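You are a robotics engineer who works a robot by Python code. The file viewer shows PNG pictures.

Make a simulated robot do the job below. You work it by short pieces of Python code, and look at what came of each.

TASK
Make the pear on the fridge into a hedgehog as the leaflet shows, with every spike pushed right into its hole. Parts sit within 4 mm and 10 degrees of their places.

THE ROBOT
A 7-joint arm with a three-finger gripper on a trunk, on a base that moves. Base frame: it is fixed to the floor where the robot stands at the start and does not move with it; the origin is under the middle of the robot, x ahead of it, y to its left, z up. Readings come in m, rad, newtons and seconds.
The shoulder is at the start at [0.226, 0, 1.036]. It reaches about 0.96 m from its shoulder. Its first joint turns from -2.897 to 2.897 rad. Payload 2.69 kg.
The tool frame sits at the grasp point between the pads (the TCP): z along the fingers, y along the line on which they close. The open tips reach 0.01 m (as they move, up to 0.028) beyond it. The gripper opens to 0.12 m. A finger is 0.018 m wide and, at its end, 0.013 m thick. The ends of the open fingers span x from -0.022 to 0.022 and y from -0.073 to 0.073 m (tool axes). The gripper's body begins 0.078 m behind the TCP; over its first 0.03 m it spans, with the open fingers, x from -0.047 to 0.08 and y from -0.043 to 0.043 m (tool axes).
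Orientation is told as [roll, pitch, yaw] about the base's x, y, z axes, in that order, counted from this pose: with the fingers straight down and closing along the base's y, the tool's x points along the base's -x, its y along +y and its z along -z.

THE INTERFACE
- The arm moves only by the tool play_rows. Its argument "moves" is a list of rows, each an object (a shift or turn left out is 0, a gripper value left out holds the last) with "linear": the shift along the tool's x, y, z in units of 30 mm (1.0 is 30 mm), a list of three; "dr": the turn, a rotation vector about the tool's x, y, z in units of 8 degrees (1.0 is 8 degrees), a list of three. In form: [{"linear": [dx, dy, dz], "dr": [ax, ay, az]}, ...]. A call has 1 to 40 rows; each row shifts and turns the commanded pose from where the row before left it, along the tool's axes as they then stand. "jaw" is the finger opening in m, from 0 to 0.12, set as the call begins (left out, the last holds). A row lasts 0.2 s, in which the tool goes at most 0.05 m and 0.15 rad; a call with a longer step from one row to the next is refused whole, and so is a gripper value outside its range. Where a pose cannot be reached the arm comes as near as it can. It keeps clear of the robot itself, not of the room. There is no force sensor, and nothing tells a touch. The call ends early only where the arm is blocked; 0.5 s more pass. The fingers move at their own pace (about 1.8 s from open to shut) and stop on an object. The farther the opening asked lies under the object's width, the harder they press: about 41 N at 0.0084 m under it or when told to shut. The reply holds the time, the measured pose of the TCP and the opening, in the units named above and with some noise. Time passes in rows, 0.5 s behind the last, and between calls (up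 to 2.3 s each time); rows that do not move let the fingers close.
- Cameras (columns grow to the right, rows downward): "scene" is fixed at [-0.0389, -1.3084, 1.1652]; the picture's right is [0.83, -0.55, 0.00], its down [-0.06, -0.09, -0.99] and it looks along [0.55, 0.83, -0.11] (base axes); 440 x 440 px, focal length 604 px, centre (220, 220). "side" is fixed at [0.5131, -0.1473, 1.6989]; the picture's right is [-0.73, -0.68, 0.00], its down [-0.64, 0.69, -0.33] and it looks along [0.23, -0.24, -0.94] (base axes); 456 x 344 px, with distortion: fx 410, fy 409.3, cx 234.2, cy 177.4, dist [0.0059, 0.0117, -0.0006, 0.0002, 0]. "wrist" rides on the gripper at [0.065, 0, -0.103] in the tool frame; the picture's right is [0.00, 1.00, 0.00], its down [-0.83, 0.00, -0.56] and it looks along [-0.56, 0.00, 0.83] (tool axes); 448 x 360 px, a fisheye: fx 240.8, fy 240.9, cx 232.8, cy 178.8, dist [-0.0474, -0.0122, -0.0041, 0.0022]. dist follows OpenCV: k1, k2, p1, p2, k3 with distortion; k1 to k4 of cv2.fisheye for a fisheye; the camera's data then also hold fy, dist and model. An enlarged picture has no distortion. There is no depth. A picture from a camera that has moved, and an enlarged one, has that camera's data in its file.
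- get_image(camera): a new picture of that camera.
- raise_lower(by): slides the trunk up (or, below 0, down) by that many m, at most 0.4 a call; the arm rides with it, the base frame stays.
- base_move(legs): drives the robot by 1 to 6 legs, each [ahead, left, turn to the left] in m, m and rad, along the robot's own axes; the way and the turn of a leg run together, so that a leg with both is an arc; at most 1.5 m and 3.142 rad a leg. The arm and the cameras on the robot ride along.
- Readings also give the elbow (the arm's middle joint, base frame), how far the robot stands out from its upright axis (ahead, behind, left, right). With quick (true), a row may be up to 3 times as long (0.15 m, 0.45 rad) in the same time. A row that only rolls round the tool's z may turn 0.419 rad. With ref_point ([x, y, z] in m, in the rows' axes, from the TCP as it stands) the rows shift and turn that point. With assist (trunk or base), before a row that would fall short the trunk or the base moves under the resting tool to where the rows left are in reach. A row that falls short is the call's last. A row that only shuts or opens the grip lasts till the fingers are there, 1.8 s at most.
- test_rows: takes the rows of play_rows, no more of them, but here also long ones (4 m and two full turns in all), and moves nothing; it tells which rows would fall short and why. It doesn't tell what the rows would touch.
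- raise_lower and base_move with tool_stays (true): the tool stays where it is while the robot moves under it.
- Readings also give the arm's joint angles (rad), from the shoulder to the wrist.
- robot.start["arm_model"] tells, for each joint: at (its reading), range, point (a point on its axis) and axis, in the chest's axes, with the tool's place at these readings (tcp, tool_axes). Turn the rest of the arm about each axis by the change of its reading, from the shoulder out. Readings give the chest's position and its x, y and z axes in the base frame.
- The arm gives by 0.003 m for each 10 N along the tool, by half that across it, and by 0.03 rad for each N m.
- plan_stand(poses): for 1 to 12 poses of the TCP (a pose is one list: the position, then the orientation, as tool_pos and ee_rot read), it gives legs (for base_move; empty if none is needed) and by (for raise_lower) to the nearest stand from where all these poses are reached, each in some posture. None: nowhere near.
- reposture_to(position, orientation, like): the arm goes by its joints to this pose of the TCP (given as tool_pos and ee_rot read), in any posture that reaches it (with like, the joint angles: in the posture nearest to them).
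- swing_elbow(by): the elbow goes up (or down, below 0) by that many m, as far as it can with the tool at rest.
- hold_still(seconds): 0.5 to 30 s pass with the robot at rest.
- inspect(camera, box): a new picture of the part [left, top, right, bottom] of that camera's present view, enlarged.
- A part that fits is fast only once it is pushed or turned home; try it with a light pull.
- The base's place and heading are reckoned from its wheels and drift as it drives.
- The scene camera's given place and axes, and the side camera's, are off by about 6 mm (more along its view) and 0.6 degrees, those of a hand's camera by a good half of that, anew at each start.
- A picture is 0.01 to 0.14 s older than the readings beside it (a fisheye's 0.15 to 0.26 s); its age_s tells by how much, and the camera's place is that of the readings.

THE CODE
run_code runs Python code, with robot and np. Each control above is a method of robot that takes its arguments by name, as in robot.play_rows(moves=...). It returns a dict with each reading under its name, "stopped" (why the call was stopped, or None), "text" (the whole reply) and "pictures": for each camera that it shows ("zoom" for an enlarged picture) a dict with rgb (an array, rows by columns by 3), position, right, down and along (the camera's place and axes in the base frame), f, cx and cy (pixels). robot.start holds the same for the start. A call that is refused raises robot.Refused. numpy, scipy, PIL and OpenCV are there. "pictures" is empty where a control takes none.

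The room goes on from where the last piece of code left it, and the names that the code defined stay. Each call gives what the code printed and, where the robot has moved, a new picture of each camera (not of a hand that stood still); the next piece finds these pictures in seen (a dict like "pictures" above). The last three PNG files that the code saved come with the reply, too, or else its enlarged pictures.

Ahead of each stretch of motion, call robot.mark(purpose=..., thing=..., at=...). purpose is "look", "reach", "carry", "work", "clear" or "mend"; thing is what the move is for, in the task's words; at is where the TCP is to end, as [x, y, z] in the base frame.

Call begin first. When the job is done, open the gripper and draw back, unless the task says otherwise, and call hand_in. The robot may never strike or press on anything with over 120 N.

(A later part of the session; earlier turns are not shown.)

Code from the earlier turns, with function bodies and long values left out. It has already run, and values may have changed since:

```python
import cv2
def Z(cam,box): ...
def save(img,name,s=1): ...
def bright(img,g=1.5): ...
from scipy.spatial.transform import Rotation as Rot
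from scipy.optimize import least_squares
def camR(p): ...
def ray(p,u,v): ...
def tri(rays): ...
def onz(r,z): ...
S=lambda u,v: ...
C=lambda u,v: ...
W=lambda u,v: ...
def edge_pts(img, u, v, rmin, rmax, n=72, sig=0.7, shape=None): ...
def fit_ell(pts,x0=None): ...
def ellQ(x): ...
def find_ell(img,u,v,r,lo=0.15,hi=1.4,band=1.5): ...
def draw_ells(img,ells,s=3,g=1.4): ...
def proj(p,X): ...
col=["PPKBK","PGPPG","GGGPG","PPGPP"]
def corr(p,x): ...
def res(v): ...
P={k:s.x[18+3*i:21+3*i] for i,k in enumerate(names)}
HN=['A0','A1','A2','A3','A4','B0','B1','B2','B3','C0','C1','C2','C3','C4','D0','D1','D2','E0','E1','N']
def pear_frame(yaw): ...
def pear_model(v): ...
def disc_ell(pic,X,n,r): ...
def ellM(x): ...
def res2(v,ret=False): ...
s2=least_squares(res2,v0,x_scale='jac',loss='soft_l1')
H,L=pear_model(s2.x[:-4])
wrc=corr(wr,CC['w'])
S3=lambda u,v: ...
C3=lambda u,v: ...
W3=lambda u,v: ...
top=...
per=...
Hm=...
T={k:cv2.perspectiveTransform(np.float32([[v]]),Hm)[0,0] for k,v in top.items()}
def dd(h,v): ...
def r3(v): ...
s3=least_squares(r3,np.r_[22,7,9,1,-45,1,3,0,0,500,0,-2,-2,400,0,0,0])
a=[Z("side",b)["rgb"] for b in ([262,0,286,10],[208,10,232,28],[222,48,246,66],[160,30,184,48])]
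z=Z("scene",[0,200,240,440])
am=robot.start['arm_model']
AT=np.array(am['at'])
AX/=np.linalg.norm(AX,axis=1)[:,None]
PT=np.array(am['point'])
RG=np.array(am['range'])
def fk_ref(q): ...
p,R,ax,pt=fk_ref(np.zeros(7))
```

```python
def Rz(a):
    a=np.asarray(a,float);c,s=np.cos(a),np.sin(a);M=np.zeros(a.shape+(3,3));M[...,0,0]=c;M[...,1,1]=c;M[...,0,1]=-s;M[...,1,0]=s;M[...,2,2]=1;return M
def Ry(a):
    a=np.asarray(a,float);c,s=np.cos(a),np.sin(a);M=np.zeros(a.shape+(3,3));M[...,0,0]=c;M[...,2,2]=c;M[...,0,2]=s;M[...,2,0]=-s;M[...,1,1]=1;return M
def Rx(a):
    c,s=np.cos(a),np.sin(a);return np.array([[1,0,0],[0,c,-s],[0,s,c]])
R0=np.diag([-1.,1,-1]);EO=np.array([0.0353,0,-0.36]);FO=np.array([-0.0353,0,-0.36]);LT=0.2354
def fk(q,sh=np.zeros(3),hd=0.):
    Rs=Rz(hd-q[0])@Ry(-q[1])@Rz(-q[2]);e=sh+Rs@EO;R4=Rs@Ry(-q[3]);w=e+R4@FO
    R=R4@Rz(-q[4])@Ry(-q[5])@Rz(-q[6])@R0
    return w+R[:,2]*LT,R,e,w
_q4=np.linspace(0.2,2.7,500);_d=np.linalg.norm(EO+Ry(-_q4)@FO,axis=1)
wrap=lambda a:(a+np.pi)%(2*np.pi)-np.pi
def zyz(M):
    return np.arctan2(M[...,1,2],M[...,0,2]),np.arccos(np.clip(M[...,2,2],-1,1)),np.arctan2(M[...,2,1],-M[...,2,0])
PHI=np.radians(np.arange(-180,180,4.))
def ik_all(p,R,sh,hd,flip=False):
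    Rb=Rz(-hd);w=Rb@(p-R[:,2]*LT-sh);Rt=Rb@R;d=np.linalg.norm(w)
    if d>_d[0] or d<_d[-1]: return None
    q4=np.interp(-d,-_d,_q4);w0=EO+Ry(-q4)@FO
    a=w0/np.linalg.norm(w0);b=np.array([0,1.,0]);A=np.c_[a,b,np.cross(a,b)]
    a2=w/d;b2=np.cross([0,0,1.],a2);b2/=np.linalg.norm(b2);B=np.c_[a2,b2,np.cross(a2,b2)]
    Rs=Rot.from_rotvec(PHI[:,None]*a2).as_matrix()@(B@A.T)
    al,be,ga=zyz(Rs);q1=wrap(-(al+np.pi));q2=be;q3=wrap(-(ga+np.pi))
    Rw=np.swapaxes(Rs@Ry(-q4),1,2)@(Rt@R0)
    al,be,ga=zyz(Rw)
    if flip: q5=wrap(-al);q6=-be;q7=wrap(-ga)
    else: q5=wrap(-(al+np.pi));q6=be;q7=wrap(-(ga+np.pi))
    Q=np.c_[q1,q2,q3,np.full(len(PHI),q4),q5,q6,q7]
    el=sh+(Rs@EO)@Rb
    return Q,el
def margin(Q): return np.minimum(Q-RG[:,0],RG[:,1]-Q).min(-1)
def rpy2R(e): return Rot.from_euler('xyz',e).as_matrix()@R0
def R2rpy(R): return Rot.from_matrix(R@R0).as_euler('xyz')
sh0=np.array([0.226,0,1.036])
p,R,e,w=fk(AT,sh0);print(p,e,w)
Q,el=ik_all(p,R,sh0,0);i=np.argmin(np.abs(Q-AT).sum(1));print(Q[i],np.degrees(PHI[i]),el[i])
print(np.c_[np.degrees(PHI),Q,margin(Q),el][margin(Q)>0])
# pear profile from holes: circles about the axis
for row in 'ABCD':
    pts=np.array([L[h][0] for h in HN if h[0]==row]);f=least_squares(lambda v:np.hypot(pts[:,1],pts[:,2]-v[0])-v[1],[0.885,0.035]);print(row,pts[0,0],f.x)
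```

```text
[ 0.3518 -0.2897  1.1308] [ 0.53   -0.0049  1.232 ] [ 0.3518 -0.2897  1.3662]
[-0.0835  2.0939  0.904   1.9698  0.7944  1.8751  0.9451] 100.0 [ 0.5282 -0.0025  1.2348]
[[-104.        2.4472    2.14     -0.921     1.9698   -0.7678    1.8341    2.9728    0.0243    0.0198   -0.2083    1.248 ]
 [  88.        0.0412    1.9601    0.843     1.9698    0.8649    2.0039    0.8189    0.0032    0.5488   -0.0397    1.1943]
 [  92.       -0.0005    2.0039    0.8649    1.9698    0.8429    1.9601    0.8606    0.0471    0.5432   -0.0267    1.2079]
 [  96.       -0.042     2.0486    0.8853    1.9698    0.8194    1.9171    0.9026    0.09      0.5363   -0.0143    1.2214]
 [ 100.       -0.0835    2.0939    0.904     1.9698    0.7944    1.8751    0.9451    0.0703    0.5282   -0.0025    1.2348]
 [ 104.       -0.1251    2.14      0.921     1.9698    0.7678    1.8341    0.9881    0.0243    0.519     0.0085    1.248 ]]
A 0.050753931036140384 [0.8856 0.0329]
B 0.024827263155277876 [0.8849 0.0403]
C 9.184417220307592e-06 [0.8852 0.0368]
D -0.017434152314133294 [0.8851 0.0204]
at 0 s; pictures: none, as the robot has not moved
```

```python
from scipy.spatial import cKDTree
ZT=0.0275
W_={'pear_o':np.r_[s2.x[:2],0],'pear_F':pear_frame(s2.x[2]),'off':np.zeros(3),'yaw':0.}
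fw=np.array([np.cos(-0.316),np.sin(-0.316),0]);lf=np.array([-fw[1],fw[0],0])
from scipy.interpolate import PchipInterpolator
_pu=np.array([-0.0235,-0.022,-0.0174,-0.009,0,0.015,0.025,0.0508,0.081,0.098,0.1043,0.1075]);_pr=np.array([0,0.011,0.0204,0.031,0.0368,0.0405,0.0403,0.0329,0.022,0.015,0.0087,0])
_uu=np.r_[np.linspace(-0.0235,-0.017,60),np.linspace(-0.017,0.1,200),np.linspace(0.1,0.1075,60)];_rr=PchipInterpolator(_pu,_pr)(_uu)
_tree=cKDTree(np.c_[_uu,_rr])
def pear_sdf(X):
    l=(X-W_['pear_o'])@W_['pear_F'];r=np.hypot(l[:,1],l[:,2]-0.885)
    d,_=_tree.query(np.c_[l[:,0],r]);ins=r<np.interp(l[:,0],_uu,_rr,left=-1,right=-1)
    return np.where(ins,-d,d)
def box_sdf(X,lo,hi):
    q=np.maximum(lo-X,X-hi);return np.linalg.norm(np.maximum(q,0),axis=-1)+np.minimum(q.max(-1),0)
FL=np.array([fw,lf,[0,0,1]]).T
lb=np.array([0.7373,-0.6012,0.866]);lu=np.array([0.9993,-0.2473,1.1219])-np.array([0.8572,-0.2073,0.8665]);lw=np.array([0.8572,-0.2073,0.866])-lb;lw/=np.linalg.norm(lw);lu-=lw*(lu@lw);lu/=np.linalg.norm(lu);LF=np.c_[lw,lu,np.cross(lw,lu)]
print(LF, np.array([0.3953,-0.5438,0])@FL,np.array([0.5787,-0.6364,0])@FL,np.array([0.5999,-0.2389,0])@FL,np.array([0.5997,-0.3254,0])@FL,P['C2']@FL)
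def env_sdf(X,parts=False):
    X=(X-W_['off'])
    Y=X@FL
    d=[box_sdf(Y,np.array([0.50,-0.39,0]),np.array([1.2,0.17,0.862])), # fridge
       box_sdf(Y,np.array([0.535,-2,0]),np.array([1.2,-0.395,0.915])), # counter
       box_sdf(Y,np.array([0.61,-0.66,0]),np.array([0.83,-0.47,0.94])), # scale
       box_sdf(Y,np.array([0.92,-0.56,0]),np.array([1.0,-0.48,1.01])), # shaker
       box_sdf(Y,np.array([0.67,-0.345,0]),np.array([0.825,-0.12,0.872])), # board
       box_sdf(Y,np.array([0.644,-0.041,0]),np.array([0.807,0.138,0.885])), # rack
       box_sdf((X-lb)@LF,np.array([-0.005,-0.005,-0.012]),np.array([0.42,0.30,0.012]))]
    return np.array(d) if parts else np.min(d,0)
def fboxes(w):
    return [(np.array([-.009,-w/2-.013,-.022]),np.array([.009,-w/2,ZT])),(np.array([-.022,w/2,-.022]),np.array([.022,w/2+.013,ZT])),
            (np.array([-.013,-w/2-.020,-.04]),np.array([.013,-w/2,-.02])),(np.array([-.026,w/2,-.04]),np.array([.026,w/2+.020,-.02]))]
def boxpts(lo,hi,n=(3,2,3)):
    g=np.meshgrid(*[np.linspace(lo[i],hi[i],n[i]) for i in range(3)]);return np.stack([a.ravel() for a in g],1)
def fpts(w):
    b=fboxes(w);return np.vstack([boxpts(*b[0],(5,3,5)),boxpts(*b[1],(9,3,5)),boxpts(*b[2]),boxpts(*b[3])])
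BODY=np.vstack([boxpts(np.array([-.047,-.043,-.155]),np.array([.04,.043,-.078]),(3,3,3)),boxpts(np.array([.05,-.02,-.135]),np.array([.098,.02,-.085]),(2,2,2))])
SPH=np.array([[0,0,-.175],[0,0,-.2354]]);SPR=np.array([.045,.068])
GR={'A':.009,'B':.009,'C':.009,'D':.009,'E':.0055,'N':.0077};DS={'A':.0195,'B':.0195,'C':.0195,'D':.0195,'E':.0068,'N':.0095}
def gc_(h): return H[h][0]+DS[h[0]]*H[h][1]
def sdir(al,be=0): # stick direction in the tool frame
    return np.array([np.sin(al)*np.cos(be),np.sin(be),np.cos(al)*np.cos(be)])
def R_from(d,ref,al,be=0):
    # tool rotation with stick (tool) -> d (world); tool y as near as can be to ref
    y=ref-d*(ref@d);y/=np.linalg.norm(y);A=np.c_[np.cross(y,d),y,d]
    s=sdir(al,be);yt=np.array([0,1.,0])-s*s[1];yt/=np.linalg.norm(yt);B=np.c_[np.cross(yt,s),yt,s]
    return A@B.T
def place_R(h,psi,al,be=0):
    n=H[h][1];y0=np.cross([0,0,1.],n);y0/=np.linalg.norm(y0)   # psi=0: positive al leans the tool toward the vertical
    y=Rot.from_rotvec(n*psi).apply(y0);return R_from(-n,-y,al,be)
def gtool(h,dep=None):
    r=GR[h[0]];dep=dep or (0.004 if r>0.008 else 0.003)
    return np.array([0,(r-np.sqrt(r*r-.004**2))/2,ZT-dep])
def clear_place(h,R,placed,dop=0.005):
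    r=GR[h[0]];g=gtool(h);p=gc_(h)-R@g;w=2*r-2*g[1]+dop
    cg=0.05
    if placed:
        Cn=(np.array([gc_(k) for k in placed])-p)@R;rr=np.array([GR[k[0]] for k in placed])+0.0003
        s=-H[h][1]@R
        for sh_,ww in ((0*s,w),(s*0.007,w-dop),(s*0.014,w-dop),(0*s,w-dop)):
            for lo,hi in fboxes(ww): cg=min(cg,(box_sdf(Cn+sh_,lo,hi)-rr).min())
    Fp=p+fpts(w)@R.T;cp=min(pear_sdf(Fp).min(),env_sdf(Fp).min())
    ce=min(env_sdf(p+BODY@R.T).min(),(env_sdf(p+SPH@R.T)-SPR).min())
    return cg,cp,ce,p
R=place_R('C0',0,np.radians(30));print(R, np.degrees(np.arccos(-R[2,2])))
order=['B0','B3','B1','B2','C0','C4','C1','C3','C2','D0','D2','D1','A0','A4','A1','A3','A2','E0','E1','N']
PS=np.arange(0,360,15);AL=[-15,0,10,20,30,40]
def table(order):
    tab={}
    for i,h in enumerate(order):
        tab[h]={}
        for al in AL:
            for ps in PS:
                R=place_R(h,np.radians(ps),np.radians(al));tab[h][al,ps]=clear_place(h,R,order[:i])+(R,)
    return tab
import time;t=time.time();tab=table(order);print(time.time()-t)
print('       ',' '.join('%3d'%p for p in PS))
for h in order:
    for al in AL[1:]:
        print(h.ljust(2),'%3d'%al,' ',' '.join(('%3d'%np.floor(min(tab[h][al,ps][0],tab[h][al,ps][1])*1000) if tab[h][al,ps][2]>0.015 else '  x') for ps in PS))
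```

```text
x   x   x   x   x
C0  40     x   x   x   x   x   x   5   5   3  -1  -3  -7  -5  -2   0   3   5   5   x   x   x   x   x   x
C4   0     x   x   x   x   x   x   x   x   x   x   x   x   x   x   x   x   x   x   x   x   x   x   x   x
C4  10     x   x   x   x   x   x   x   x   x   x   x   x   x   x   x   x   x   x   x   x   x   x   x   x
C4  20     x   x   x   x   x   x   x   x   x   x   x   x   x   x   x   x   x   x   x   x   x   x   x   x
C4  30     x   x   x   x   x   x   x   x   x   x   0   x   x   x   x   x   x   x   x   x   x   x   x   x
C4  40     x   x   x   x   x   x   x   x   5   2  -1  -1   2   5   x   x   x   x   x   x   x   x   x   x
C1   0     6   5   1  -3  -6  -6  -6  -4  -3  -4  -6  -6  -5  -3   1   1   4   1  -4  -5  -4  -5  -3   3
C1  10     5   4   1  -3  -6 -10  -8  -5  -3  -3  -4  -3  -2  -4  -2   2   4   2  -3  -4  -4  -6  -2   3
C1  20     5   3   1  -3  -6 -11  -8  -5  -3  -3  -2   0   1  -4  -3   1   4   2  -2  -3  -5  -6  -2   4
C1  30     x   x   0  -4  -7 -11  -8  -5  -4  -2  -1   3   0  -4  -3   1   3   3  -1  -3  -5   x   x   x
C1  40     x   x   x   x  -8 -12  -8  -5  -4  -3  -1   2  -1  -5  -3   1   3   5   1  -3   x   x   x   x
C3   0    -5  -6  -6  -4  -3  -4  -6  -6  -6  -3   1   5   6   3  -3  -5  -4  -5  -4   1   x   x   x   x
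C3  10     x   x  -9  -5  -4  -3  -4  -3  -2  -1   2   6   6   3  -2  -4  -4  -5   x   x   x   x   x   x
C3  20     x   x   x  -6  -4  -3  -2   0   2   1   3   6   5   3  -1  -3  -4   x   x   x   x   x   x   x
C3  30     x   x   x   x  -4  -2   0   2   3   1   4   7   5   3   0  -2  -4   x   x   x   x   x   x   x
C3  40     x   x   x   x   x  -2   1   5   2   1   4   5   4   3   2  -2  -5   x   x   x   x   x   x   x
C2   0    -4  -5  -5  -6  -6  -4  -1  -4  -6  -6  -5  -5  -4  -5  -6  -6  -4  -1   1  -1  -4  -6  -6  -5
C2  10    -5  -5  -3  -3  -2  -1  -1  -4  -8  -9  -6  -4  -4  -5  -6  -2  -1  -3  -1  -1  -4  -8  -9  -6
C2  20    -5  -5  -2  -1   1   2  -1  -4  -8 -10  -6  -4  -4  -5  -5   0   2  -3  -2  -1  -4  -7 -10  -7
C2  30    -5  -5  -1   1   3   2  -2  -5  -8 -10  -6  -4  -3  -5  -5   0   1  -4  -2  -2  -5  -8 -10  -7
C2  40     x   x   0   3   3   2  -3  -6  -9 -10  -6  -4  -4  -5  -5  -1   0  -4   x   x   x  -9 -10   x
D0   0     x   x   x   x   x   2   x   x   x   x   x   x   x   x   x   x   x  -1   x   x   x   x   x   x
D0  10     x   x   x   x   x   2   2   x   x  -2  -7  -3   0  -3   x   x   x   2   x   x   x   x   x   x
D0  20     x   x   x   x   x   x   2   5   2  -2  -7  -3   0  -3  -4   0   3   4   x   x   x   x   x   x
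D0  30     x   x   x   x   x   x   2   4   1  -2  -7  -3   0  -3  -4   0   3   4   x   x   x   x   x   x
D0  40     x   x   x   x   x   x   2   2  -1  -4  -8  -3  -1  -5  -4   0   2   4   x   x   x   x   x   x
D2   0     x   x   x   x   x   x   x   x   x   x   x   x   x   x   x   x   x   x   x   x   x   x   x   x
D2  10     x   x   x   x   x   x   x   3   2   x   x   x   x   x   x   x   x   x   x   x   x   x   x   x
D2  20     x   x   x   x   x   x   x   3   2   1   1   1  -1   1   x   x   x   x   x   x   x   x   x   x
D2  30     x   x   x   x   x   x   x   3   2   1   2   1  -1   1   x   x   x   x   x   x   x   x   x   x
D2  40     x   x   x   x   x   x   x   3   1   1   2   0  -1   1   3   x   x   x   x   x   x   x   x   x
D1   0     x   x   x  -7  -7  -7  -6  -7  -7  -7  -6  -6  -7  -7  -7  -7  -3   1   2   1  -3  -7   x   x
D1  10     x   x   x   x  -5  -4  -6 -10 -10  -9  -7  -6  -6  -6  -7  -7  -3   0   0   1  -3   x   x   x
D1  20     x   x   x   x   x  -3  -6 -10 -13  -9  -7  -6  -4  -6  -8  -7  -4   0   0   0   x   x   x   x
D1  30     x   x   x   x   x  -3  -7 -10 -13  -9  -7  -6  -3  -6  -8  -6  -4   0   x   x   x   x   x   x
D1  40     x   x   x   x   x   x  -9 -11 -13  -9  -7  -6  -3  -6  -8  -7  -4   x   x   x   x   x   x   x
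A0   0     x   x   x  -1   2   7  12   8   2  -2  -1  -1  -2   2   8  12   7   2  -1  -5  -7  -2   x   x
A0  10     x   x   x   x   x   x  12   7   1  -2  -1  -1  -2   2   8  12   7   2  -1  -5  -7   x   x   x
A0  20     x   x   x   x   x   x   x   7   1  -3  -1  -1  -2   1   7  11   6   1  -2  -6   x   x   x   x
A0  30     x   x   x   x   x   x   x   7   1  -2  -1  -1  -3   0   5   8   5  -2  -4  -8   x   x   x   x
A0  40     x   x   x   x   x   x   x   4   2  -1  -1  -1  -3  -2   2   5   3  -4  -7   x   x   x   x   x
A4   0     x   x   x   x   x   x   x   x   x   x   x   x   x   x   x   x   x   x   x   x   x   x   x   x
A4  10     x   x   x   x   x   x   x   x   x   x   x   x   x   x   x   x   x   x   x   x   x   x   x   x
A4  20     x   x   x   x   x   x   x   x   x   x   x   x   x   x   x   x   x   x   x   x   x   x   x   x
A4  30     x   x   x   x   x   x   x   x   x   x   x   x  -2   0   0  -2   x   x   x   x   x   x   x   x
A4  40     x   x   x   x   x   x   x   x   x   x -11  -7  -2   0   0  -1   1   x   x   x   x   x   x   x
A1   0    -8  -6  -7  -7  -6  -5  -6  -7  -7  -6  -4  -1   3   4   0  -5  -6  -6  -8  -4  -1   0  -3  -4
A1  10    -8  -8 -10  -9  -7  -5  -5  -4  -3  -3  -2  -1   3   4   0  -4  -5  -6  -8  -4  -1   0  -3  -4
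A1  20    -5  -8 -12 -10  -7  -5  -4  -2  -2  -1  -2  -1   3   4   1  -3  -5  -6  -9  -4  -1   0  -3  -4
A1  30    -6  -8 -12   x   x  -6  -3  -1  -2  -1  -2  -2   2   4   2  -1  -4  -7 -10  -4  -1  -1  -4  -2
A1  40     x   x   x   x   x   x  -3   0  -2  -1  -2  -3   0   4   3  -1  -6  -9 -10  -4  -1  -3   x   x
A3   0     3  -1  -4  -6  -7  -7  -6  -5  -6  -7  -7  -6  -8  -4  -3   0  -1  -4  -8  -6  -6  -5   0   4
A3  10     x   x   x   x   x  -9  -7  -5  -5  -4  -4  -3  -8  -4  -2   0  -1  -4  -8  -6  -7  -5   1   x
A3  20     x   x   x   x   x   x   x  -6  -4  -3  -1  -4  -9  -4  -1   0  -1  -4  -4  -6  -8  -4   x   x
A3  30     x   x   x   x   x   x   x  -6  -4  -1  -3  -6 -10  -4  -1   0  -1  -2  -4  -6   x   x   x   x
A3  40     x   x   x   x   x   x   x  -6  -6  -1  -6  -9 -10  -4  -1   0  -1   0  -3   x   x   x   x   x
A2   0    -6  -6  -6  -6  -6  -5  -1  -5  -6  -6  -6  -6  -6  -6  -6  -6  -6  -6  -3  -6  -6  -6  -6  -6
A2  10    -6  -8  -4  -3  -3  -2  -1  -5  -8 -10  -9  -6  -6  -7  -5  -3  -2  -6  -3  -5  -7 -10  -9  -7
A2  20    -6  -8  -3  -1   1   0  -1  -5  -8 -12  -9  -7  -6  -8  -5   0  -2  -7  -3  -4  -7 -10 -11  -8
A2  30    -7  -7  -2   1   1   0  -2  -6  -9 -13  -9  -7  -6  -8  -5   0  -3  -8  -3  -5  -7 -11 -11  -8
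A2  40     x   x  -3   1   1   0  -3  -7 -10 -13  -9  -7  -6  -8  -5  -3  -6  -9  -3  -6  -9 -12 -11   x
E0   0     0  -4  -1   2   0   4   3   3   2   3   3   2   3   3   3   3   3   1  -2  -3   2   1   2   3
E0  10     0   x   x   x   x   1   1   2   2   3   3   2   1   2   2   2   0  -1  -5  -4   0  -1   1   3
E0  20     x   x   x   x   x   x  -2  -1   0   1   2   0   0   0   0  -1  -3  -5  -9  -4  -4  -3   0   x
E0  30     x   x   x   x   x   x  -6  -5  -3  -2   0  -1  -1  -3  -2  -4  -7 -10 -11  -8  -7   x   x   x
E0  40     x   x   x   x   x   x   x  -8  -7  -5  -3  -3  -3  -6  -5  -7  -9 -15 -11 -10   x   x   x   x
E1   0     x   x   x   x   x   3   3   4   0   2  -1  -4   0   3   2   1   2  -3  -2   1   3   3   3   3
E1  10     x   x   x   x   x   x   x   x  -1  -1  -4  -5   0   2   2   2   2  -3  -2   1   x   x   x   x
E1  20     x   x   x   x   x   x   x   x  -4  -4  -7  -5  -3   0   1   1   0  -2  -2   x   x   x   x   x
E1  30     x   x   x   x   x   x   x   x  -7  -9 -12  -8  -6  -4  -1  -1  -1  -2   x   x   x   x   x   x
E1  40     x   x   x   x   x   x   x   x -10 -14 -13 -10 -10  -7  -4  -3  -2  -3   x   x   x   x   x   x
N    0     x   x   x   x   x   x   x   x   x   x   x   x   x   x   x   x   x   x   x   x   x   x   x   x
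N   10     x   x   x   x   x   x   x   x   x   x   x   x   6   x   x   x   x   x   x   x   x   x   x   x
N   20     x   x   x   x   x   x   x   x   x   4   4   5   3   2   5   5   x   x   x   x   x   x   x   x
N   30     x   x   x   x   x   x   x   x   5   4   4   4   2  -1   2   3   3   x   x   x   x   x   x   x
N   40     x   x   x   x   x   x   x   x   2   2   1   1   0  -2  -1   0   0   1   x   x   x   x   x   x
at 0 s; pictures: none, as the robot has not moved
```

```python
_gu=np.arange(-0.08,0.18,0.0005);_gr=np.arange(0,0.12,0.0005)
_U,_Rr=np.meshgrid(_gu,_gr,indexing='ij');_D=_tree.query(np.c_[_U.ravel(),_Rr.ravel()])[0].reshape(_U.shape)
_D=np.where(_Rr<np.interp(_U,_uu,_rr,left=-1,right=-1),-_D,_D)
def pear_sdf(X):
    l=(X-W_['pear_o'])@W_['pear_F'];r=np.hypot(l[...,1],l[...,2]-0.885)
    return _D[np.clip(np.rint((l[...,0]+0.08)/0.0005).astype(int),0,len(_gu)-1),np.clip(np.rint(r/0.0005).astype(int),0,len(_gr)-1)]
GR={'A':.0089,'B':.0089,'C':.0089,'D':.0089,'E':.0055,'N':.0078}
def tip_pts(w):
    b=fboxes(w);o=[]
    for (lo,hi),n in zip(b[:2],(5,9)):
        lo=lo.copy();lo[2]=ZT-0.012;o.append(boxpts(lo,hi,(n,3,2)))
    return np.vstack(o+[boxpts(*b[2],(2,2,2)),boxpts(*b[3],(2,2,2))])
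def cands(h,PSs,ALs,BEs,dop=0.003,dep=None):
    n=H[h][1];y0=-np.cross([0,0,1.],n);y0/=np.linalg.norm(y0)
    A=np.array([np.c_[np.cross(y,-n),y,-n] for y in Rot.from_rotvec(np.radians(PSs)[:,None]*n).apply(y0)])
    AB=[(a,b) for a in ALs for b in BEs];Bs=[]
    for a,b in AB:
        s=sdir(np.radians(a),np.radians(b));yt=np.array([0,1.,0])-s*s[1];yt/=np.linalg.norm(yt);Bs.append(np.c_[np.cross(yt,s),yt,s].T)
    Rs=(A[:,None]@np.array(Bs)[None]).reshape(-1,3,3);par=np.array([(p,a,b) for p in PSs for a,b in AB])
    r=GR[h[0]];g=gtool(h,dep);w=2*r-2*g[1];p=gc_(h)-Rs@g
    nb=[k for k in HN if k!=h and np.linalg.norm(gc_(k)-gc_(h))<0.075]
    Cn=np.einsum('nkj,nji->nki',np.array([gc_(k) for k in nb])[None]-p[:,None],Rs);rr=np.array([GR[k[0]] for k in nb])+0.0002
    s=np.einsum('j,nji->ni',-n,Rs)[:,None];cg=np.full(Cn.shape[:2],0.05)
    for t,ww in ((0,w+dop),(-0.0007,w),(0.003,w),(0.007,w),(0.012,w)):
        for lo,hi in fboxes(ww): cg=np.minimum(cg,box_sdf(Cn+s*t,lo,hi)-rr)
    Fp=p[:,None]+np.einsum('nij,kj->nki',Rs,tip_pts(w+dop));cp=np.minimum(pear_sdf(Fp).min(1),Fp[...,2].min(1)-0.872-W_['off'][2])
    Bp=p[:,None]+np.einsum('nij,kj->nki',Rs,BODY);Sp=p[:,None]+np.einsum('nij,kj->nki',Rs,SPH)
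    ce=np.minimum(env_sdf(Bp).min(1),(env_sdf(Sp)-SPR).min(1))
    return dict(par=par,R=Rs,p=p,nb=nb,cg=cg,cp=cp,ce=ce)
t=time.time();CA={}
for h in HN:
    ALs=np.arange(0,46,5) if h[0] in 'ABCD' else np.arange(-15,16,5)
    CA[h]=cands(h,np.arange(0,360,5.),ALs,np.arange(-20,21,5))
print(time.time()-t)
def rack_ok(h,par):
    r=GR[h[0]];g=gtool(h);w=2*r-2*g[1]+0.006;hh={'E':0.0063,'N':0.0087}.get(h[0],0.022)
    S_=np.array([sdir(np.radians(a),np.radians(b)) for _,a,b in par]);return hh-((tip_pts(w)-g)@S_.T).max(0)
for h in HN: CA[h]['cr']=rack_ok(h,CA[h]['par'])
import itertools
steps=[['B0','B1','B2','B3'],['C0','C1','C2','C3','C4'],['D0','D1','D2'],['A0','A1','A2','A3','A4'],['E0','E1'],['N']]
def clr(h,placed):
    c=CA[h];ix=[i for i,k in enumerate(c['nb']) if k in placed]
    g=c['cg'][:,ix].min(1) if ix else np.full(len(c['cp']),0.05)
    return np.minimum(g,c['cp'])
def best_orders(okf):
    done=[];out=[]
    for st in steps:
        cache={};R_=[]
        for pm in itertools.permutations(st):
            vals=[]
            for i,h in enumerate(pm):
                key=(h,frozenset(pm[:i]))
                if key not in cache:
                    v=np.where(okf(h),clr(h,done+list(pm[:i])),-1);j=np.argmax(v);cache[key]=(v[j],j)
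                vals.append(cache[key])
            R_.append((sorted(min(v[0],0.006) for v in vals),pm,vals))
        R_.sort(key=lambda a:a[0],reverse=True);out.append(R_);done+=st
    return out
bo=best_orders(lambda h:(CA[h]['ce']>0.012)&(CA[h]['cr']>0.001))
for R_ in bo:
    for sc_,pm,vals in R_[:2]: print([(h,round(float(v)*1000,1),tuple(int(a) for a in CA[h]['par'][j])) for h,(v,j) in zip(pm,vals)])
```

```text
22.081899404525757
[('B0', 16.1, (90, 5, 0)), ('B1', 15.1, (335, 5, -5)), ('B2', 15.1, (25, 5, 5)), ('B3', 12.0, (165, 20, -10))]
[('B0', 16.1, (90, 5, 0)), ('B1', 15.1, (335, 5, -5)), ('B3', 12.7, (180, 20, -10)), ('B2', 11.1, (165, 25, -10))]
[('C0', 13.8, (100, 15, -5)), ('C1', 9.5, (0, 15, 20)), ('C4', 9.5, (90, 35, -15)), ('C3', 10.2, (170, 20, 10)), ('C2', 6.7, (270, 5, -20))]
[('C0', 13.8, (100, 15, -5)), ('C4', 9.5, (90, 35, -15)), ('C1', 9.5, (0, 15, 20)), ('C3', 10.2, (170, 20, 10)), ('C2', 6.7, (270, 5, -20))]
[('D0', 6.4, (105, 15, -10)), ('D2', 7.5, (200, 0, 20)), ('D1', 6.6, (270, 0, -15))]
[('D2', 7.5, (200, 0, 20)), ('D0', 6.4, (105, 15, -10)), ('D1', 6.6, (270, 0, -15))]
[('A4', 6.0, (230, 45, -20)), ('A3', 7.4, (350, 10, 20)), ('A2', 5.5, (50, 15, 20)), ('A1', 5.1, (5, 35, -10)), ('A0', 3.8, (125, 20, 20))]
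[('A0', 13.0, (225, 5, 5)), ('A1', 8.4, (185, 20, 20)), ('A4', 6.0, (230, 45, -20)), ('A3', 7.4, (350, 10, 20)), ('A2', 3.2, (60, 30, -5))]
[('E0', 4.2, (235, 0, 0)), ('E1', 4.2, (305, 0, 0))]
[('E1', 4.2, (305, 0, 0)), ('E0', 4.2, (235, 0, 0))]
[('N', 7.6, (180, 5, 0))]
at 0 s; pictures: none, as the robot has not moved
```

```python
PH2=np.radians(np.arange(30,171,7.))
def ik_many(p,R,sh,hd,phi=PH2):
    Rb=Rz(-hd);w=(p-R[:,:,2]*LT-sh)@Rb.T;Rt=Rb@R;d=np.linalg.norm(w,axis=1)
    q4=np.interp(-d,-_d,_q4);R4=Ry(-q4);w0=EO+R4@FO
    a=w0/np.linalg.norm(w0,axis=1)[:,None];b=np.tile([0,1.,0],(len(p),1));A=np.stack([a,b,np.cross(a,b)],2)
    a2=w/d[:,None];b2=np.cross([0,0,1.],a2);b2/=np.linalg.norm(b2,axis=1)[:,None];B=np.stack([a2,b2,np.cross(a2,b2)],2)
    Xr=np.array([Rx(f) for f in phi])
    Rs=B[:,None]@Xr[None]@np.swapaxes(A,1,2)[:,None]
    al,be,ga=zyz(Rs);q1=wrap(-(al+np.pi));q2=be;q3=wrap(-(ga+np.pi))
    Rw=np.swapaxes(Rs@R4[:,None],2,3)@(Rt@R0)[:,None]
    al,be,ga=zyz(Rw)
    Q=np.stack([q1,q2,q3,np.broadcast_to(q4[:,None],q1.shape),wrap(-(al+np.pi)),be,wrap(-(ga+np.pi))],2)
    m=margin(Q);m=np.minimum(m,(q4[:,None]-0.45));m=np.minimum(m,Q[...,5]-0.15);m[d>_d[0]]=-1
    return Q,m
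def reach(p,R,sh,hd):
    Q,m=ik_many(p,R,sh,hd);j=m.argmax(1);i=np.arange(len(p));return m[i,j],Q[i,j]
for h in HN:
    c=CA[h];keep=(c['ce']>0.012)&(c['cr']>0.001)&(c['cp']>0.002)&(c['par'][:,0]%10==0)
    c['keep']=np.where(keep)[0]
t=time.time();resu={}
for f_ in (0.28,0.33,0.38):
    for l_ in (-0.35,-0.25,-0.15,-0.05,0.05):
        sh=fw*f_+lf*l_+[0,0,1.036];M={}
        for h in HN:
            c=CA[h];m=np.full(len(c['p']),-1.);k=c['keep'];m[k]=reach(c['p'][k],c['R'][k],sh,-0.316)[0];M[h]=m
        bo=best_orders(lambda h:M[h]>0.15);resu[f_,l_]=(M,bo)
        print(f_,l_,[[round(float(v)*1000,1) for v in R_[0][0][:2]] for R_ in bo],round(time.time()-t))
```

```text
0.28 -0.35 [[6.0, 6.0], [6.0, 6.0], [6.0, 6.0], [1.3, 2.0], [-1000.0, 3.6], [-1000.0]] 1
0.28 -0.25 [[6.0, 6.0], [6.0, 6.0], [6.0, 6.0], [1.2, 2.0], [-1000.0, 3.8], [-1000.0]] 2
0.28 -0.15 [[6.0, 6.0], [6.0, 6.0], [6.0, 6.0], [1.2, 2.0], [-1000.0, 3.8], [-1000.0]] 3
0.28 -0.05 [[6.0, 6.0], [6.0, 6.0], [6.0, 6.0], [1.2, 2.3], [-1000.0, 3.8], [-1000.0]] 4
0.28 0.05 [[6.0, 6.0], [6.0, 6.0], [6.0, 6.0], [1.2, 2.0], [-1000.0, 3.8], [-1000.0]] 5
0.33 -0.35 [[6.0, 6.0], [6.0, 6.0], [6.0, 6.0], [1.2, 2.0], [-1000.0, -1000.0], [-1000.0]] 6
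0.33 -0.25 [[6.0, 6.0], [6.0, 6.0], [6.0, 6.0], [1.0, 2.0], [-1000.0, -1000.0], [-1000.0]] 6
0.33 -0.15 [[6.0, 6.0], [6.0, 6.0], [6.0, 6.0], [1.1, 2.0], [-1000.0, 3.5], [-1000.0]] 7
0.33 -0.05 [[6.0, 6.0], [6.0, 6.0], [6.0, 6.0], [1.2, 2.3], [-1000.0, 2.5], [-1000.0]] 8
0.33 0.05 [[6.0, 6.0], [6.0, 6.0], [6.0, 6.0], [1.7, 2.3], [-1000.0, 3.5], [-1000.0]] 9
0.38 -0.35 [[6.0, 6.0], [6.0, 6.0], [6.0, 6.0], [-1000.0, 1.2], [-1000.0, -1000.0], [-1000.0]] 10
0.38 -0.25 [[6.0, 6.0], [6.0, 6.0], [6.0, 6.0], [-1000.0, 1.2], [-1000.0, -1000.0], [-1000.0]] 11
0.38 -0.15 [[6.0, 6.0], [6.0, 6.0], [6.0, 6.0], [1.0, 1.7], [-1000.0, -1000.0], [-1000.0]] 12
0.38 -0.05 [[6.0, 6.0], [-1000.0, 6.0], [6.0, 6.0], [2.0, 2.3], [-1000.0, -1000.0], [-1000.0]] 12
0.38 0.05 [[6.0, 6.0], [2.8, 6.0], [6.0, 6.0], [2.0, 3.0], [-1000.0, 3.0], [-1000.0]] 13
at 0 s; pictures: none, as the robot has not moved
```

```python
def reach(p,R,sh,hd,side=1):
    Q,m=ik_many(p,R,sh,hd,PH2*side);j=m.argmax(1);i=np.arange(len(p));return m[i,j],Q[i,j]
resu={}
for side in (1,-1):
  for f_ in (0.22,0.27,0.32,0.37):
    for l_ in (-0.45,-0.3,-0.15,0.,0.15):
        sh=fw*f_+lf*l_+[0,0,1.036];M={}
        for h in HN:
            c=CA[h];m=np.full(len(c['p']),-1.);k=c['keep'];m[k]=reach(c['p'][k],c['R'][k],sh,-0.316,side)[0];M[h]=m
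        bo=best_orders(lambda h:M[h]>0.1);resu[side,f_,l_]=(M,bo)
        print(side,f_,l_,[round(max(float(R_[0][0][0])*1000,-9),1) for R_ in bo],{h:round(float(M[h].max()),2) for h in ('E0','E1','N','A4','D2')})
```

```text
1 0.22 -0.45 [6.0, -9, 4.7, 3.7, 3.6, 6.0] {'E0': 0.41, 'E1': 0.1, 'N': 0.14, 'A4': 0.22, 'D2': 0.44}
1 0.22 -0.3 [6.0, 6.0, 6.0, 2.8, -9, 5.9] {'E0': 0.34, 'E1': 0.07, 'N': 0.1, 'A4': 0.23, 'D2': 0.61}
1 0.22 -0.15 [6.0, 6.0, 6.0, 2.0, -9, 6.0] {'E0': 0.27, 'E1': -0.02, 'N': 0.1, 'A4': 0.25, 'D2': 0.79}
1 0.22 0.0 [6.0, 6.0, 6.0, -0.8, -9, -9] {'E0': 0.26, 'E1': -1.0, 'N': 0.05, 'A4': 0.25, 'D2': 0.87}
1 0.22 0.15 [6.0, 6.0, 6.0, -9, -9, -9] {'E0': 0.26, 'E1': -1.0, 'N': -1.0, 'A4': -1.0, 'D2': 0.93}
1 0.27 -0.45 [6.0, 4.1, 5.2, 2.6, -9, 6.0] {'E0': 0.25, 'E1': 0.09, 'N': 0.11, 'A4': 0.21, 'D2': 0.48}
1 0.27 -0.3 [6.0, 6.0, 6.0, 2.0, -9, -9] {'E0': 0.23, 'E1': 0.08, 'N': 0.08, 'A4': 0.22, 'D2': 0.62}
1 0.27 -0.15 [6.0, 6.0, 6.0, 2.0, -9, -9] {'E0': 0.25, 'E1': 0.08, 'N': 0.08, 'A4': 0.29, 'D2': 0.79}
1 0.27 0.0 [6.0, 6.0, 6.0, 2.0, -9, -9] {'E0': 0.2, 'E1': -0.1, 'N': 0.07, 'A4': 0.32, 'D2': 0.83}
1 0.27 0.15 [6.0, 6.0, 6.0, -4.1, -9, -9] {'E0': 0.23, 'E1': -1.0, 'N': -1.0, 'A4': 0.17, 'D2': 0.9}
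1 0.32 -0.45 [6.0, 6.0, 5.3, 2.5, -9, -9] {'E0': 0.11, 'E1': 0.08, 'N': 0.09, 'A4': 0.22, 'D2': 0.46}
1 0.32 -0.3 [6.0, 6.0, 6.0, 2.0, -9, -9] {'E0': 0.09, 'E1': 0.08, 'N': 0.07, 'A4': 0.25, 'D2': 0.64}
1 0.32 -0.15 [6.0, 6.0, 6.0, 2.0, 2.9, -9] {'E0': 0.22, 'E1': 0.1, 'N': 0.06, 'A4': 0.32, 'D2': 0.74}
1 0.32 0.0 [6.0, 6.0, 6.0, 2.0, -9, -9] {'E0': 0.16, 'E1': 0.09, 'N': 0.08, 'A4': 0.26, 'D2': 0.79}
1 0.32 0.15 [6.0, 6.0, 6.0, 1.2, -9, -9] {'E0': 0.2, 'E1': -1.0, 'N': -1.0, 'A4': 0.26, 'D2': 0.87}
1 0.37 -0.45 [6.0, 6.0, 5.5, 2.0, -9, -9] {'E0': -0.02, 'E1': 0.09, 'N': 0.07, 'A4': 0.23, 'D2': 0.47}
1 0.37 -0.3 [6.0, 6.0, 6.0, 2.0, -9, -9] {'E0': -0.05, 'E1': 0.1, 'N': 0.07, 'A4': 0.27, 'D2': 0.64}
1 0.37 -0.15 [6.0, 6.0, 6.0, 2.0, 3.6, -9] {'E0': 0.14, 'E1': 0.13, 'N': 0.05, 'A4': 0.28, 'D2': 0.69}
1 0.37 0.0 [6.0, 5.1, 6.0, 2.0, 3.6, -9] {'E0': 0.15, 'E1': 0.13, 'N': 0.06, 'A4': 0.32, 'D2': 0.72}
1 0.37 0.15 [6.0, 6.0, 6.0, 2.0, -9, -9] {'E0': 0.17, 'E1': -1.0, 'N': -1.0, 'A4': 0.31, 'D2': 0.79}
-1 0.22 -0.45 [6.0, -9, 4.4, 3.7, 3.9, 6.0] {'E0': 0.41, 'E1': 0.27, 'N': 0.79, 'A4': 0.59, 'D2': 0.19}
-1 0.22 -0.3 [6.0, 3.0, 4.2, 3.7, 3.6, 6.0] {'E0': 0.39, 'E1': 0.2, 'N': 0.72, 'A4': 0.48, 'D2': 0.16}
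-1 0.22 -0.15 [6.0, 5.4, 4.7, 3.7, -9, 6.0] {'E0': 0.56, 'E1': 0.03, 'N': 0.6, 'A4': 0.34, 'D2': 0.18}
-1 0.22 0.0 [6.0, 6.0, 5.3, -1.8, -9, 6.0] {'E0': 0.77, 'E1': -1.0, 'N': 0.33, 'A4': 0.21, 'D2': 0.25}
-1 0.22 0.15 [6.0, 6.0, 6.0, -9, -9, -9] {'E0': 0.71, 'E1': -1.0, 'N': -1.0, 'A4': -1.0, 'D2': 0.33}
-1 0.27 -0.45 [6.0, 3.1, 3.5, 3.2, 3.9, 6.0] {'E0': 0.25, 'E1': 0.34, 'N': 0.74, 'A4': 0.67, 'D2': 0.16}
-1 0.27 -0.3 [6.0, 5.4, 3.1, 3.2, 3.9, 6.0] {'E0': 0.23, 'E1': 0.26, 'N': 0.71, 'A4': 0.51, 'D2': 0.17}
-1 0.27 -0.15 [6.0, 3.5, 3.3, 3.7, 3.6, 6.0] {'E0': 0.42, 'E1': 0.15, 'N': 0.6, 'A4': 0.38, 'D2': 0.16}
-1 0.27 0.0 [6.0, 6.0, 4.3, 1.7, -9, 6.0] {'E0': 0.74, 'E1': -0.1, 'N': 0.4, 'A4': 0.24, 'D2': 0.23}
-1 0.27 0.15 [6.0, 6.0, 5.5, -4.1, -9, -9] {'E0': 0.73, 'E1': -1.0, 'N': -1.0, 'A4': 0.17, 'D2': 0.31}
-1 0.32 -0.45 [6.0, 5.1, 1.3, 3.2, 3.6, 6.0] {'E0': 0.11, 'E1': 0.4, 'N': 0.64, 'A4': 0.69, 'D2': 0.17}
-1 0.32 -0.3 [6.0, 5.1, -0.4, 3.2, -9, 6.0] {'E0': 0.09, 'E1': 0.3, 'N': 0.65, 'A4': 0.56, 'D2': 0.17}
-1 0.32 -0.15 [6.0, 2.9, 2.6, 3.7, 3.9, 6.0] {'E0': 0.29, 'E1': 0.18, 'N': 0.61, 'A4': 0.38, 'D2': 0.15}
-1 0.32 0.0 [6.0, 5.9, 4.2, 3.7, -9, 6.0] {'E0': 0.65, 'E1': 0.08, 'N': 0.41, 'A4': 0.27, 'D2': 0.22}
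-1 0.32 0.15 [6.0, 6.0, 4.9, 1.2, -9, -9] {'E0': 0.7, 'E1': -1.0, 'N': -1.0, 'A4': 0.21, 'D2': 0.29}
-1 0.37 -0.45 [6.0, 5.4, -1.2, 3.2, -9, 6.0] {'E0': -0.02, 'E1': 0.45, 'N': 0.46, 'A4': 0.71, 'D2': 0.19}
-1 0.37 -0.3 [6.0, 2.7, -1.1, 3.2, -9, 6.0] {'E0': -0.05, 'E1': 0.33, 'N': 0.6, 'A4': 0.6, 'D2': 0.17}
-1 0.37 -0.15 [6.0, 2.8, 0.1, 3.7, 3.8, 6.0] {'E0': 0.17, 'E1': 0.21, 'N': 0.61, 'A4': 0.42, 'D2': 0.15}
-1 0.37 0.0 [6.0, 6.0, 2.1, 3.7, 3.6, 6.0] {'E0': 0.56, 'E1': 0.11, 'N': 0.42, 'A4': 0.27, 'D2': 0.21}
-1 0.37 0.15 [6.0, 6.0, 4.6, 2.0, -9, -9] {'E0': 0.68, 'E1': -1.0, 'N': -1.0, 'A4': 0.22, 'D2': 0.27}
at 0 s; pictures: none, as the robot has not moved
```

```python
PH2=np.radians(np.arange(6,171,3.))
def show(h,placed,sh,cmin,n=6,side=1):
    c=CA[h];cl=clr(h,placed);k=np.where((c['ce']>0.010)&(c['cr']>0.001)&(cl>cmin))[0]
    if len(k)==0: print(h,'none');return
    m,Q=reach(c['p'][k],c['R'][k],sh,-0.316,side)
    for j in np.argsort(-m)[:n]:
        i=k[j];el=fk(Q[j],sh,-0.316)[2]
        print(h,c['par'][i],'cl %.1f ce %.0f m %.2f'%(cl[i]*1000,c['ce'][i]*1000,m[j]),np.round(Q[j],2),'elbow',np.round(el@FL,2))
allA=[h for h in HN if h[0] in 'ABCD']
for f_,l_ in ((0.30,-0.17),(0.25,-0.35),(0.22,-0.45),(0.27,-0.55)):
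    sh=fw*f_+lf*l_+[0,0,1.036];print(f_,l_)
    show('E0',allA+['E1'],sh,0.0025,2);show('E1',allA,sh,0.0025,3);show('N',allA+['E0','E1'],sh,0.003,3)
```

```text
0.3 -0.17
E0 [110.   0.  -5.] cl 2.5 ce 74 m 0.24 [-0.68  1.9   1.45  2.33  1.78  1.77 -0.93] elbow [0.58 0.02 1.16]
E0 [200.   5.   0.] cl 2.7 ce 69 m 0.24 [-0.68  1.9   1.45  2.33  1.78  1.77 -2.5 ] elbow [0.59 0.02 1.16]
E1 [85.  0. -5.] cl 3.1 ce 43 m 0.09 [-0.26  2.07  2.08  1.26  0.77  1.91 -1.74] elbow [ 0.62 -0.12  1.19]
E1 [90.  0. -5.] cl 3.2 ce 44 m 0.09 [-0.25  2.07  2.07  1.26  0.77  1.91 -1.82] elbow [ 0.62 -0.12  1.19]
E1 [80.  0. -5.] cl 2.9 ce 37 m 0.09 [-0.26  2.06  2.08  1.25  0.76  1.91 -1.65] elbow [ 0.62 -0.12  1.19]
N [175.  10.  -5.] cl 6.6 ce 21 m 0.07 [-0.13  2.09  1.96  1.69  1.3   1.94 -2.79] elbow [ 0.62 -0.16  1.2 ]
N [170.  10.  -5.] cl 6.9 ce 19 m 0.07 [-0.13  2.09  1.96  1.68  1.29  1.94 -2.7 ] elbow [ 0.62 -0.16  1.2 ]
N [180.  10.  -5.] cl 6.9 ce 19 m 0.07 [-0.13  2.09  1.95  1.7   1.32  1.94 -2.88] elbow [ 0.62 -0.16  1.2 ]
0.25 -0.35
E0 [55.  0. -5.] cl 2.8 ce 35 m 0.28 [-1.14  1.76  1.41  2.29  1.95  1.7   0.5 ] elbow [ 0.43 -0.04  1.11]
E0 [50.  0. -5.] cl 3.4 ce 31 m 0.28 [-1.13  1.76  1.41  2.29  1.96  1.71  0.58] elbow [ 0.43 -0.05  1.11]
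E1 [ 5. -5.  0.] cl 2.6 ce 15 m 0.09 [-0.45  2.08  2.21  1.13  0.91  1.92  0.06] elbow [ 0.56 -0.24  1.19]
E1 [10. -5.  0.] cl 3.1 ce 15 m 0.09 [-0.45  2.08  2.21  1.13  0.91  1.92 -0.03] elbow [ 0.56 -0.24  1.19]
E1 [290.   0.   5.] cl 2.9 ce 45 m 0.09 [-0.44  2.08  2.21  1.14  0.93  1.92  1.36] elbow [ 0.56 -0.24  1.19]
N [ 55. -10.  -5.] cl 3.7 ce 12 m 0.11 [-0.6   2.04  1.83  1.84  1.61  1.9  -0.46] elbow [ 0.54 -0.19  1.19]
N [180.  10.  -5.] cl 6.9 ce 19 m 0.11 [-0.6   2.04  1.83  1.84  1.6   1.9  -2.63] elbow [ 0.54 -0.19  1.19]
N [185.  10.  -5.] cl 6.8 ce 16 m 0.11 [-0.6   2.04  1.83  1.85  1.61  1.9  -2.72] elbow [ 0.54 -0.19  1.19]
0.22 -0.45
E0 [70.  0. -5.] cl 3.2 ce 49 m 0.41 [-1.33  1.67  1.39  2.16  2.01  1.57  0.55] elbow [ 0.34 -0.11  1.08]
E0 [75.  0. -5.] cl 3.7 ce 54 m 0.41 [-1.33  1.67  1.39  2.16  2.01  1.56  0.47] elbow [ 0.34 -0.11  1.08]
E1 [35. -5.  0.] cl 3.5 ce 15 m 0.11 [-0.43  2.05  2.43  0.91  0.95  1.89 -0.18] elbow [ 0.53 -0.33  1.18]
E1 [30. -5.  0.] cl 3.4 ce 16 m 0.11 [-0.43  2.05  2.43  0.9   0.94  1.89 -0.09] elbow [ 0.53 -0.33  1.18]
E1 [130.   0.  -5.] cl 3.4 ce 47 m 0.11 [-0.43  2.05  2.42  0.92  0.95  1.89 -1.84] elbow [ 0.53 -0.33  1.18]
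N [ 60. -10.  -5.] cl 4.3 ce 14 m 0.17 [-0.8   1.99  1.81  1.81  1.79  1.84 -0.34] elbow [ 0.48 -0.24  1.17]
N [190.  10.  -5.] cl 6.9 ce 12 m 0.17 [-0.8   1.99  1.81  1.82  1.79  1.84 -2.6 ] elbow [ 0.48 -0.23  1.17]
N [ 65. -10.  -5.] cl 5.0 ce 14 m 0.17 [-0.8   1.99  1.81  1.82  1.8   1.84 -0.44] elbow [ 0.48 -0.23  1.17]
0.27 -0.55
E0 [90.  0. -5.] cl 3.2 ce 66 m 0.38 [-1.59  1.44  1.26  2.18  2.05  1.59  0.55] elbow [ 0.3  -0.19  1.  ]
E0 [95.  0. -5.] cl 3.1 ce 67 m 0.38 [-1.58  1.4   1.23  2.18  2.07  1.62  0.49] elbow [ 0.3  -0.19  0.99]
E1 [355.  -5.   0.] cl 2.5 ce 19 m 0.12 [-0.72  2.04  2.23  1.03  1.09  1.89  0.58] elbow [ 0.54 -0.35  1.18]
E1 [125.   0.  -5.] cl 2.8 ce 47 m 0.12 [-0.75  2.04  2.17  1.11  1.17  1.89 -1.73] elbow [ 0.53 -0.35  1.18]
E1 [305.   0.   5.] cl 3.8 ce 34 m 0.12 [-0.74  2.04  2.17  1.1   1.18  1.89  1.42] elbow [ 0.53 -0.35  1.18]
N [ 85. -10.  -5.] cl 6.8 ce 14 m 0.20 [-1.13  1.96  1.74  2.04  1.99  1.8  -0.7 ] elbow [ 0.45 -0.26  1.17]
N [ 80. -10.  -5.] cl 6.5 ce 17 m 0.20 [-1.13  1.96  1.74  2.03  1.97  1.8  -0.61] elbow [ 0.45 -0.26  1.17]
N [ 75. -10.  -5.] cl 6.5 ce 16 m 0.20 [-1.13  1.97  1.73  2.02  1.95  1.79 -0.52] elbow [ 0.45 -0.26  1.17]
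at 0 s; pictures: none, as the robot has not moved
```

```python
PH2=np.radians(np.arange(30,160,4.))
GN=[f"g{r}{c}" for r in range(4) for c in range(5)];GC={k:col[int(k[1])][int(k[2])] for k in GN}
CR={'P':.0089,'G':.0089,'K':.0055,'B':.0078};HC={'A':'P','B':'G','C':'P','D':'G','E':'K','N':'B'}
GP={k:P[k].copy() for k in GN}
def pick_cands(h,gk,al,be,left,yaws=np.arange(0,360,10.),dop=0.007,dep=None):
    s=sdir(np.radians(al),np.radians(be));yt=np.array([0,1.,0])-s*s[1];yt/=np.linalg.norm(yt);B=np.c_[np.cross(yt,s),yt,s].T
    d=np.array([0,0,-1.]);ys=Rz(np.radians(yaws))@lf;A=np.stack([np.cross(ys,d),ys,np.tile(d,(len(ys),1))],2);Rs=A@B
    r=GR[h[0]];g=gtool(h,dep);w=2*r+dop;p=GP[gk]-Rs@g
    nb=[k for k in left if k!=gk and np.linalg.norm(GP[k]-GP[gk])<0.09];cg=np.full(len(p),0.05)
    if nb:
        Cn=np.einsum('nkj,nji->nki',np.array([GP[k] for k in nb])[None]-p[:,None],Rs);rr=np.array([CR[GC[k]] for k in nb])+0.0002
        for t in (0,0.005,0.012):
            for lo,hi in fboxes(w): cg=np.minimum(cg,(box_sdf(Cn+s*t,lo,hi)-rr).min(1))
    Bp=p[:,None]+np.einsum('nij,kj->nki',Rs,BODY);Sp=p[:,None]+np.einsum('nij,kj->nki',Rs,SPH)
    ce=np.minimum(env_sdf(Bp).min(1),(env_sdf(Sp)-SPR).min(1))
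    return yaws,Rs,p,cg,ce
for f_,l_ in ((0.30,-0.15),(0.30,-0.25),(0.26,-0.2),(0.26,-0.28),(0.23,-0.3),(0.25,-0.36)):
    sh=fw*f_+lf*l_+[0,0,1.036];M={}
    for h in HN:
        c=CA[h];m=np.full(len(c['p']),-1.);k=c['keep']
        m[k]=np.minimum(reach(c['p'][k],c['R'][k],sh,-0.316)[0],reach(c['p'][k]+0.02*H[h][1],c['R'][k],sh,-0.316)[0]);M[h]=m
    bo=best_orders(lambda h:M[h]>(0.09 if h[0] in 'ABCD' else 0.03))
    print(f_,l_,{h:round(float(M[h].max()),2) for h in ('E0','E1','N','A4','C4','A0','C0')})
    for R_ in bo[1:4]:
        sc_,pm,vals=R_[0];print('   ',[(h,round(float(v)*1000,1),tuple(int(a) for a in CA[h]['par'][j])) for h,(v,j) in zip(pm,vals)])
    for gk,h,al,be in (('g34','A0',20,10),('g34','A0',0,0),('g04','E0',0,0),('g00','A0',30,0)):
        y,Rs,p,cg,ce=pick_cands(h,gk,al,be,GN);m,Q=reach(p+[0,0,0.03],Rs,sh,-0.316)
        print('      ',gk,al,be,[(int(a),round(float(b),2)) for a,b,c_,e in zip(y,m,cg,ce) if c_>0.003 and e>0.015 and a%30==0])
```

```text
0.3 -0.15 {'E0': 0.21, 'E1': 0.07, 'N': 0.05, 'A4': 0.29, 'C4': 0.5, 'A0': 0.3, 'C0': 0.42}
    [('C0', 10.8, (260, 30, -10)), ('C1', 9.5, (0, 15, 20)), ('C4', 9.5, (90, 35, -15)), ('C3', 10.2, (170, 20, 10)), ('C2', 6.7, (270, 5, -20))]
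    [('D0', 6.2, (260, 35, 0)), ('D2', 7.5, (200, 0, 20)), ('D1', 6.6, (270, 0, -15))]
    [('A0', 11.7, (90, 10, -20)), ('A1', 8.1, (190, 25, 20)), ('A4', 2.0, (200, 40, 0)), ('A3', 2.3, (110, 0, -20)), ('A2', 2.6, (60, 15, -15))]
       g34 20 10 [(90, 0.31), (270, 0.23), (300, 0.34)]
       g34 0 0 [(90, 0.29), (270, 0.29), (300, 0.29)]
       g04 0 0 [(0, 0.21), (60, 0.31), (90, 0.31), (180, 0.31), (270, 0.31), (300, 0.31)]
       g00 30 0 [(90, 0.14), (270, 0.44)]
0.3 -0.25 {'E0': 0.18, 'E1': 0.07, 'N': 0.05, 'A4': 0.25, 'C4': 0.46, 'A0': 0.26, 'C0': 0.64}
    [('C0', 11.3, (110, 0, -20)), ('C1', 9.5, (0, 15, 20)), ('C4', 9.5, (90, 35, -15)), ('C3', 10.2, (170, 20, 10)), ('C2', 6.7, (270, 5, -20))]
    [('D0', 6.3, (100, 25, 5)), ('D2', 7.5, (200, 0, 20)), ('D1', 6.6, (270, 0, -15))]
    [('A0', 9.4, (100, 25, -20)), ('A1', 8.1, (190, 25, 20)), ('A4', 2.0, (200, 40, 0)), ('A3', 3.0, (140, 10, -20)), ('A2', 2.6, (60, 15, -15))]
       g34 20 10 [(90, 0.37), (270, 0.13), (300, 0.27)]
       g34 0 0 [(90, 0.3), (270, 0.3), (300, 0.3)]
       g04 0 0 [(0, -0.05), (60, 0.31), (90, 0.31), (180, 0.31), (270, 0.31), (300, 0.31)]
       g00 30 0 [(90, 0.17), (270, 0.38)]
0.26 -0.2 {'E0': 0.25, 'E1': 0.06, 'N': 0.06, 'A4': 0.24, 'C4': 0.47, 'A0': 0.33, 'C0': 0.63}
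    [('C0', 11.3, (110, 0, -20)), ('C1', 9.5, (0, 15, 20)), ('C4', 9.5, (90, 35, -15)), ('C3', 10.2, (170, 20, 10)), ('C2', 6.7, (270, 5, -20))]
    [('D0', 6.3, (100, 25, 5)), ('D2', 7.5, (200, 0, 20)), ('D1', 6.6, (270, 0, -15))]
    [('A0', 12.2, (90, 15, -15)), ('A1', 8.1, (190, 25, 20)), ('A4', 2.0, (200, 40, 0)), ('A3', 3.0, (140, 10, -20)), ('A2', 2.6, (60, 15, -15))]
       g34 20 10 [(90, 0.35), (270, 0.12), (300, 0.29)]
       g34 0 0 [(90, 0.3), (270, 0.3), (300, 0.3)]
       g04 0 0 [(0, 0.08), (60, 0.31), (90, 0.31), (180, 0.31), (270, 0.31), (300, 0.31)]
       g00 30 0 [(90, 0.15), (270, 0.41)]
0.26 -0.28 {'E0': 0.26, 'E1': 0.06, 'N': 0.07, 'A4': 0.22, 'C4': 0.39, 'A0': 0.35, 'C0': 0.75}
    [('C0', 13.0, (100, 5, -15)), ('C1', 9.5, (0, 15, 20)), ('C4', 8.6, (90, 40, -15)), ('C3', 10.2, (170, 20, 10)), ('C2', 6.7, (270, 5, -20))]
    [('D0', 6.3, (100, 25, 5)), ('D2', 7.5, (200, 0, 20)), ('D1', 6.6, (270, 0, -15))]
    [('A0', 11.3, (90, 25, -10)), ('A1', 8.1, (190, 25, 20)), ('A4', 2.0, (200, 40, 0)), ('A3', 3.0, (140, 10, -20)), ('A2', 2.6, (60, 15, -15))]
       g34 20 10 [(90, 0.37), (270, -1.0), (300, -1.0)]
       g34 0 0 [(90, 0.29), (270, 0.29), (300, 0.29)]
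       g04 0 0 [(0, 0.02), (60, 0.32), (90, 0.32), (180, 0.32), (270, 0.32), (300, 0.31)]
       g00 30 0 [(90, 0.2), (270, 0.34)]
0.23 -0.3 {'E0': 0.31, 'E1': 0.05, 'N': 0.09, 'A4': 0.2, 'C4': 0.33, 'A0': 0.43, 'C0': 0.82}
    [('C0', 13.6, (100, 10, -5)), ('C1', 9.5, (0, 15, 20)), ('C4', 7.8, (100, 45, -15)), ('C3', 10.2, (170, 20, 10)), ('C2', 6.7, (270, 5, -20))]
    [('D0', 6.3, (100, 25, 5)), ('D2', 7.5, (200, 0, 20)), ('D1', 6.6, (270, 0, -15))]
    [('A4', 4.6, (220, 45, -20)), ('A3', 3.8, (330, 0, 20)), ('A2', 5.4, (50, 10, 20)), ('A1', 4.5, (10, 35, -10)), ('A0', 2.8, (150, 20, 20))]
       g34 20 10 [(90, 0.4), (270, -1.0), (300, -1.0)]
       g34 0 0 [(90, 0.1), (270, 0.11), (300, 0.11)]
       g04 0 0 [(0, 0.07), (60, 0.32), (90, 0.32), (180, 0.32), (270, 0.32), (300, 0.32)]
       g00 30 0 [(90, 0.22), (270, 0.32)]
0.25 -0.36 {'E0': 0.25, 'E1': 0.07, 'N': 0.1, 'A4': 0.21, 'C4': 0.27, 'A0': 0.41, 'C0': 0.83}
    [('C0', 13.8, (100, 15, -5)), ('C1', 9.5, (0, 15, 20)), ('C4', 7.1, (100, 45, -20)), ('C3', 10.2, (170, 20, 10)), ('C2', 6.7, (270, 5, -20))]
    [('D0', 6.3, (100, 25, 5)), ('D2', 6.7, (200, 15, 20)), ('D1', 6.6, (270, 0, -15))]
    [('A4', 2.8, (220, 45, -10)), ('A3', 3.8, (330, 0, 20)), ('A2', 5.4, (50, 10, 20)), ('A1', 4.0, (0, 25, -20)), ('A0', 2.7, (150, 25, 20))]
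       g34 20 10 [(90, 0.42), (270, -1.0), (300, -1.0)]
       g34 0 0 [(90, -1.0), (270, -1.0), (300, -1.0)]
       g04 0 0 [(0, 0.19), (60, 0.32), (90, 0.32), (180, 0.32), (270, 0.32), (300, 0.32)]
       g00 30 0 [(90, 0.23), (270, 0.28)]
at 0 s; pictures: none, as the robot has not moved
```

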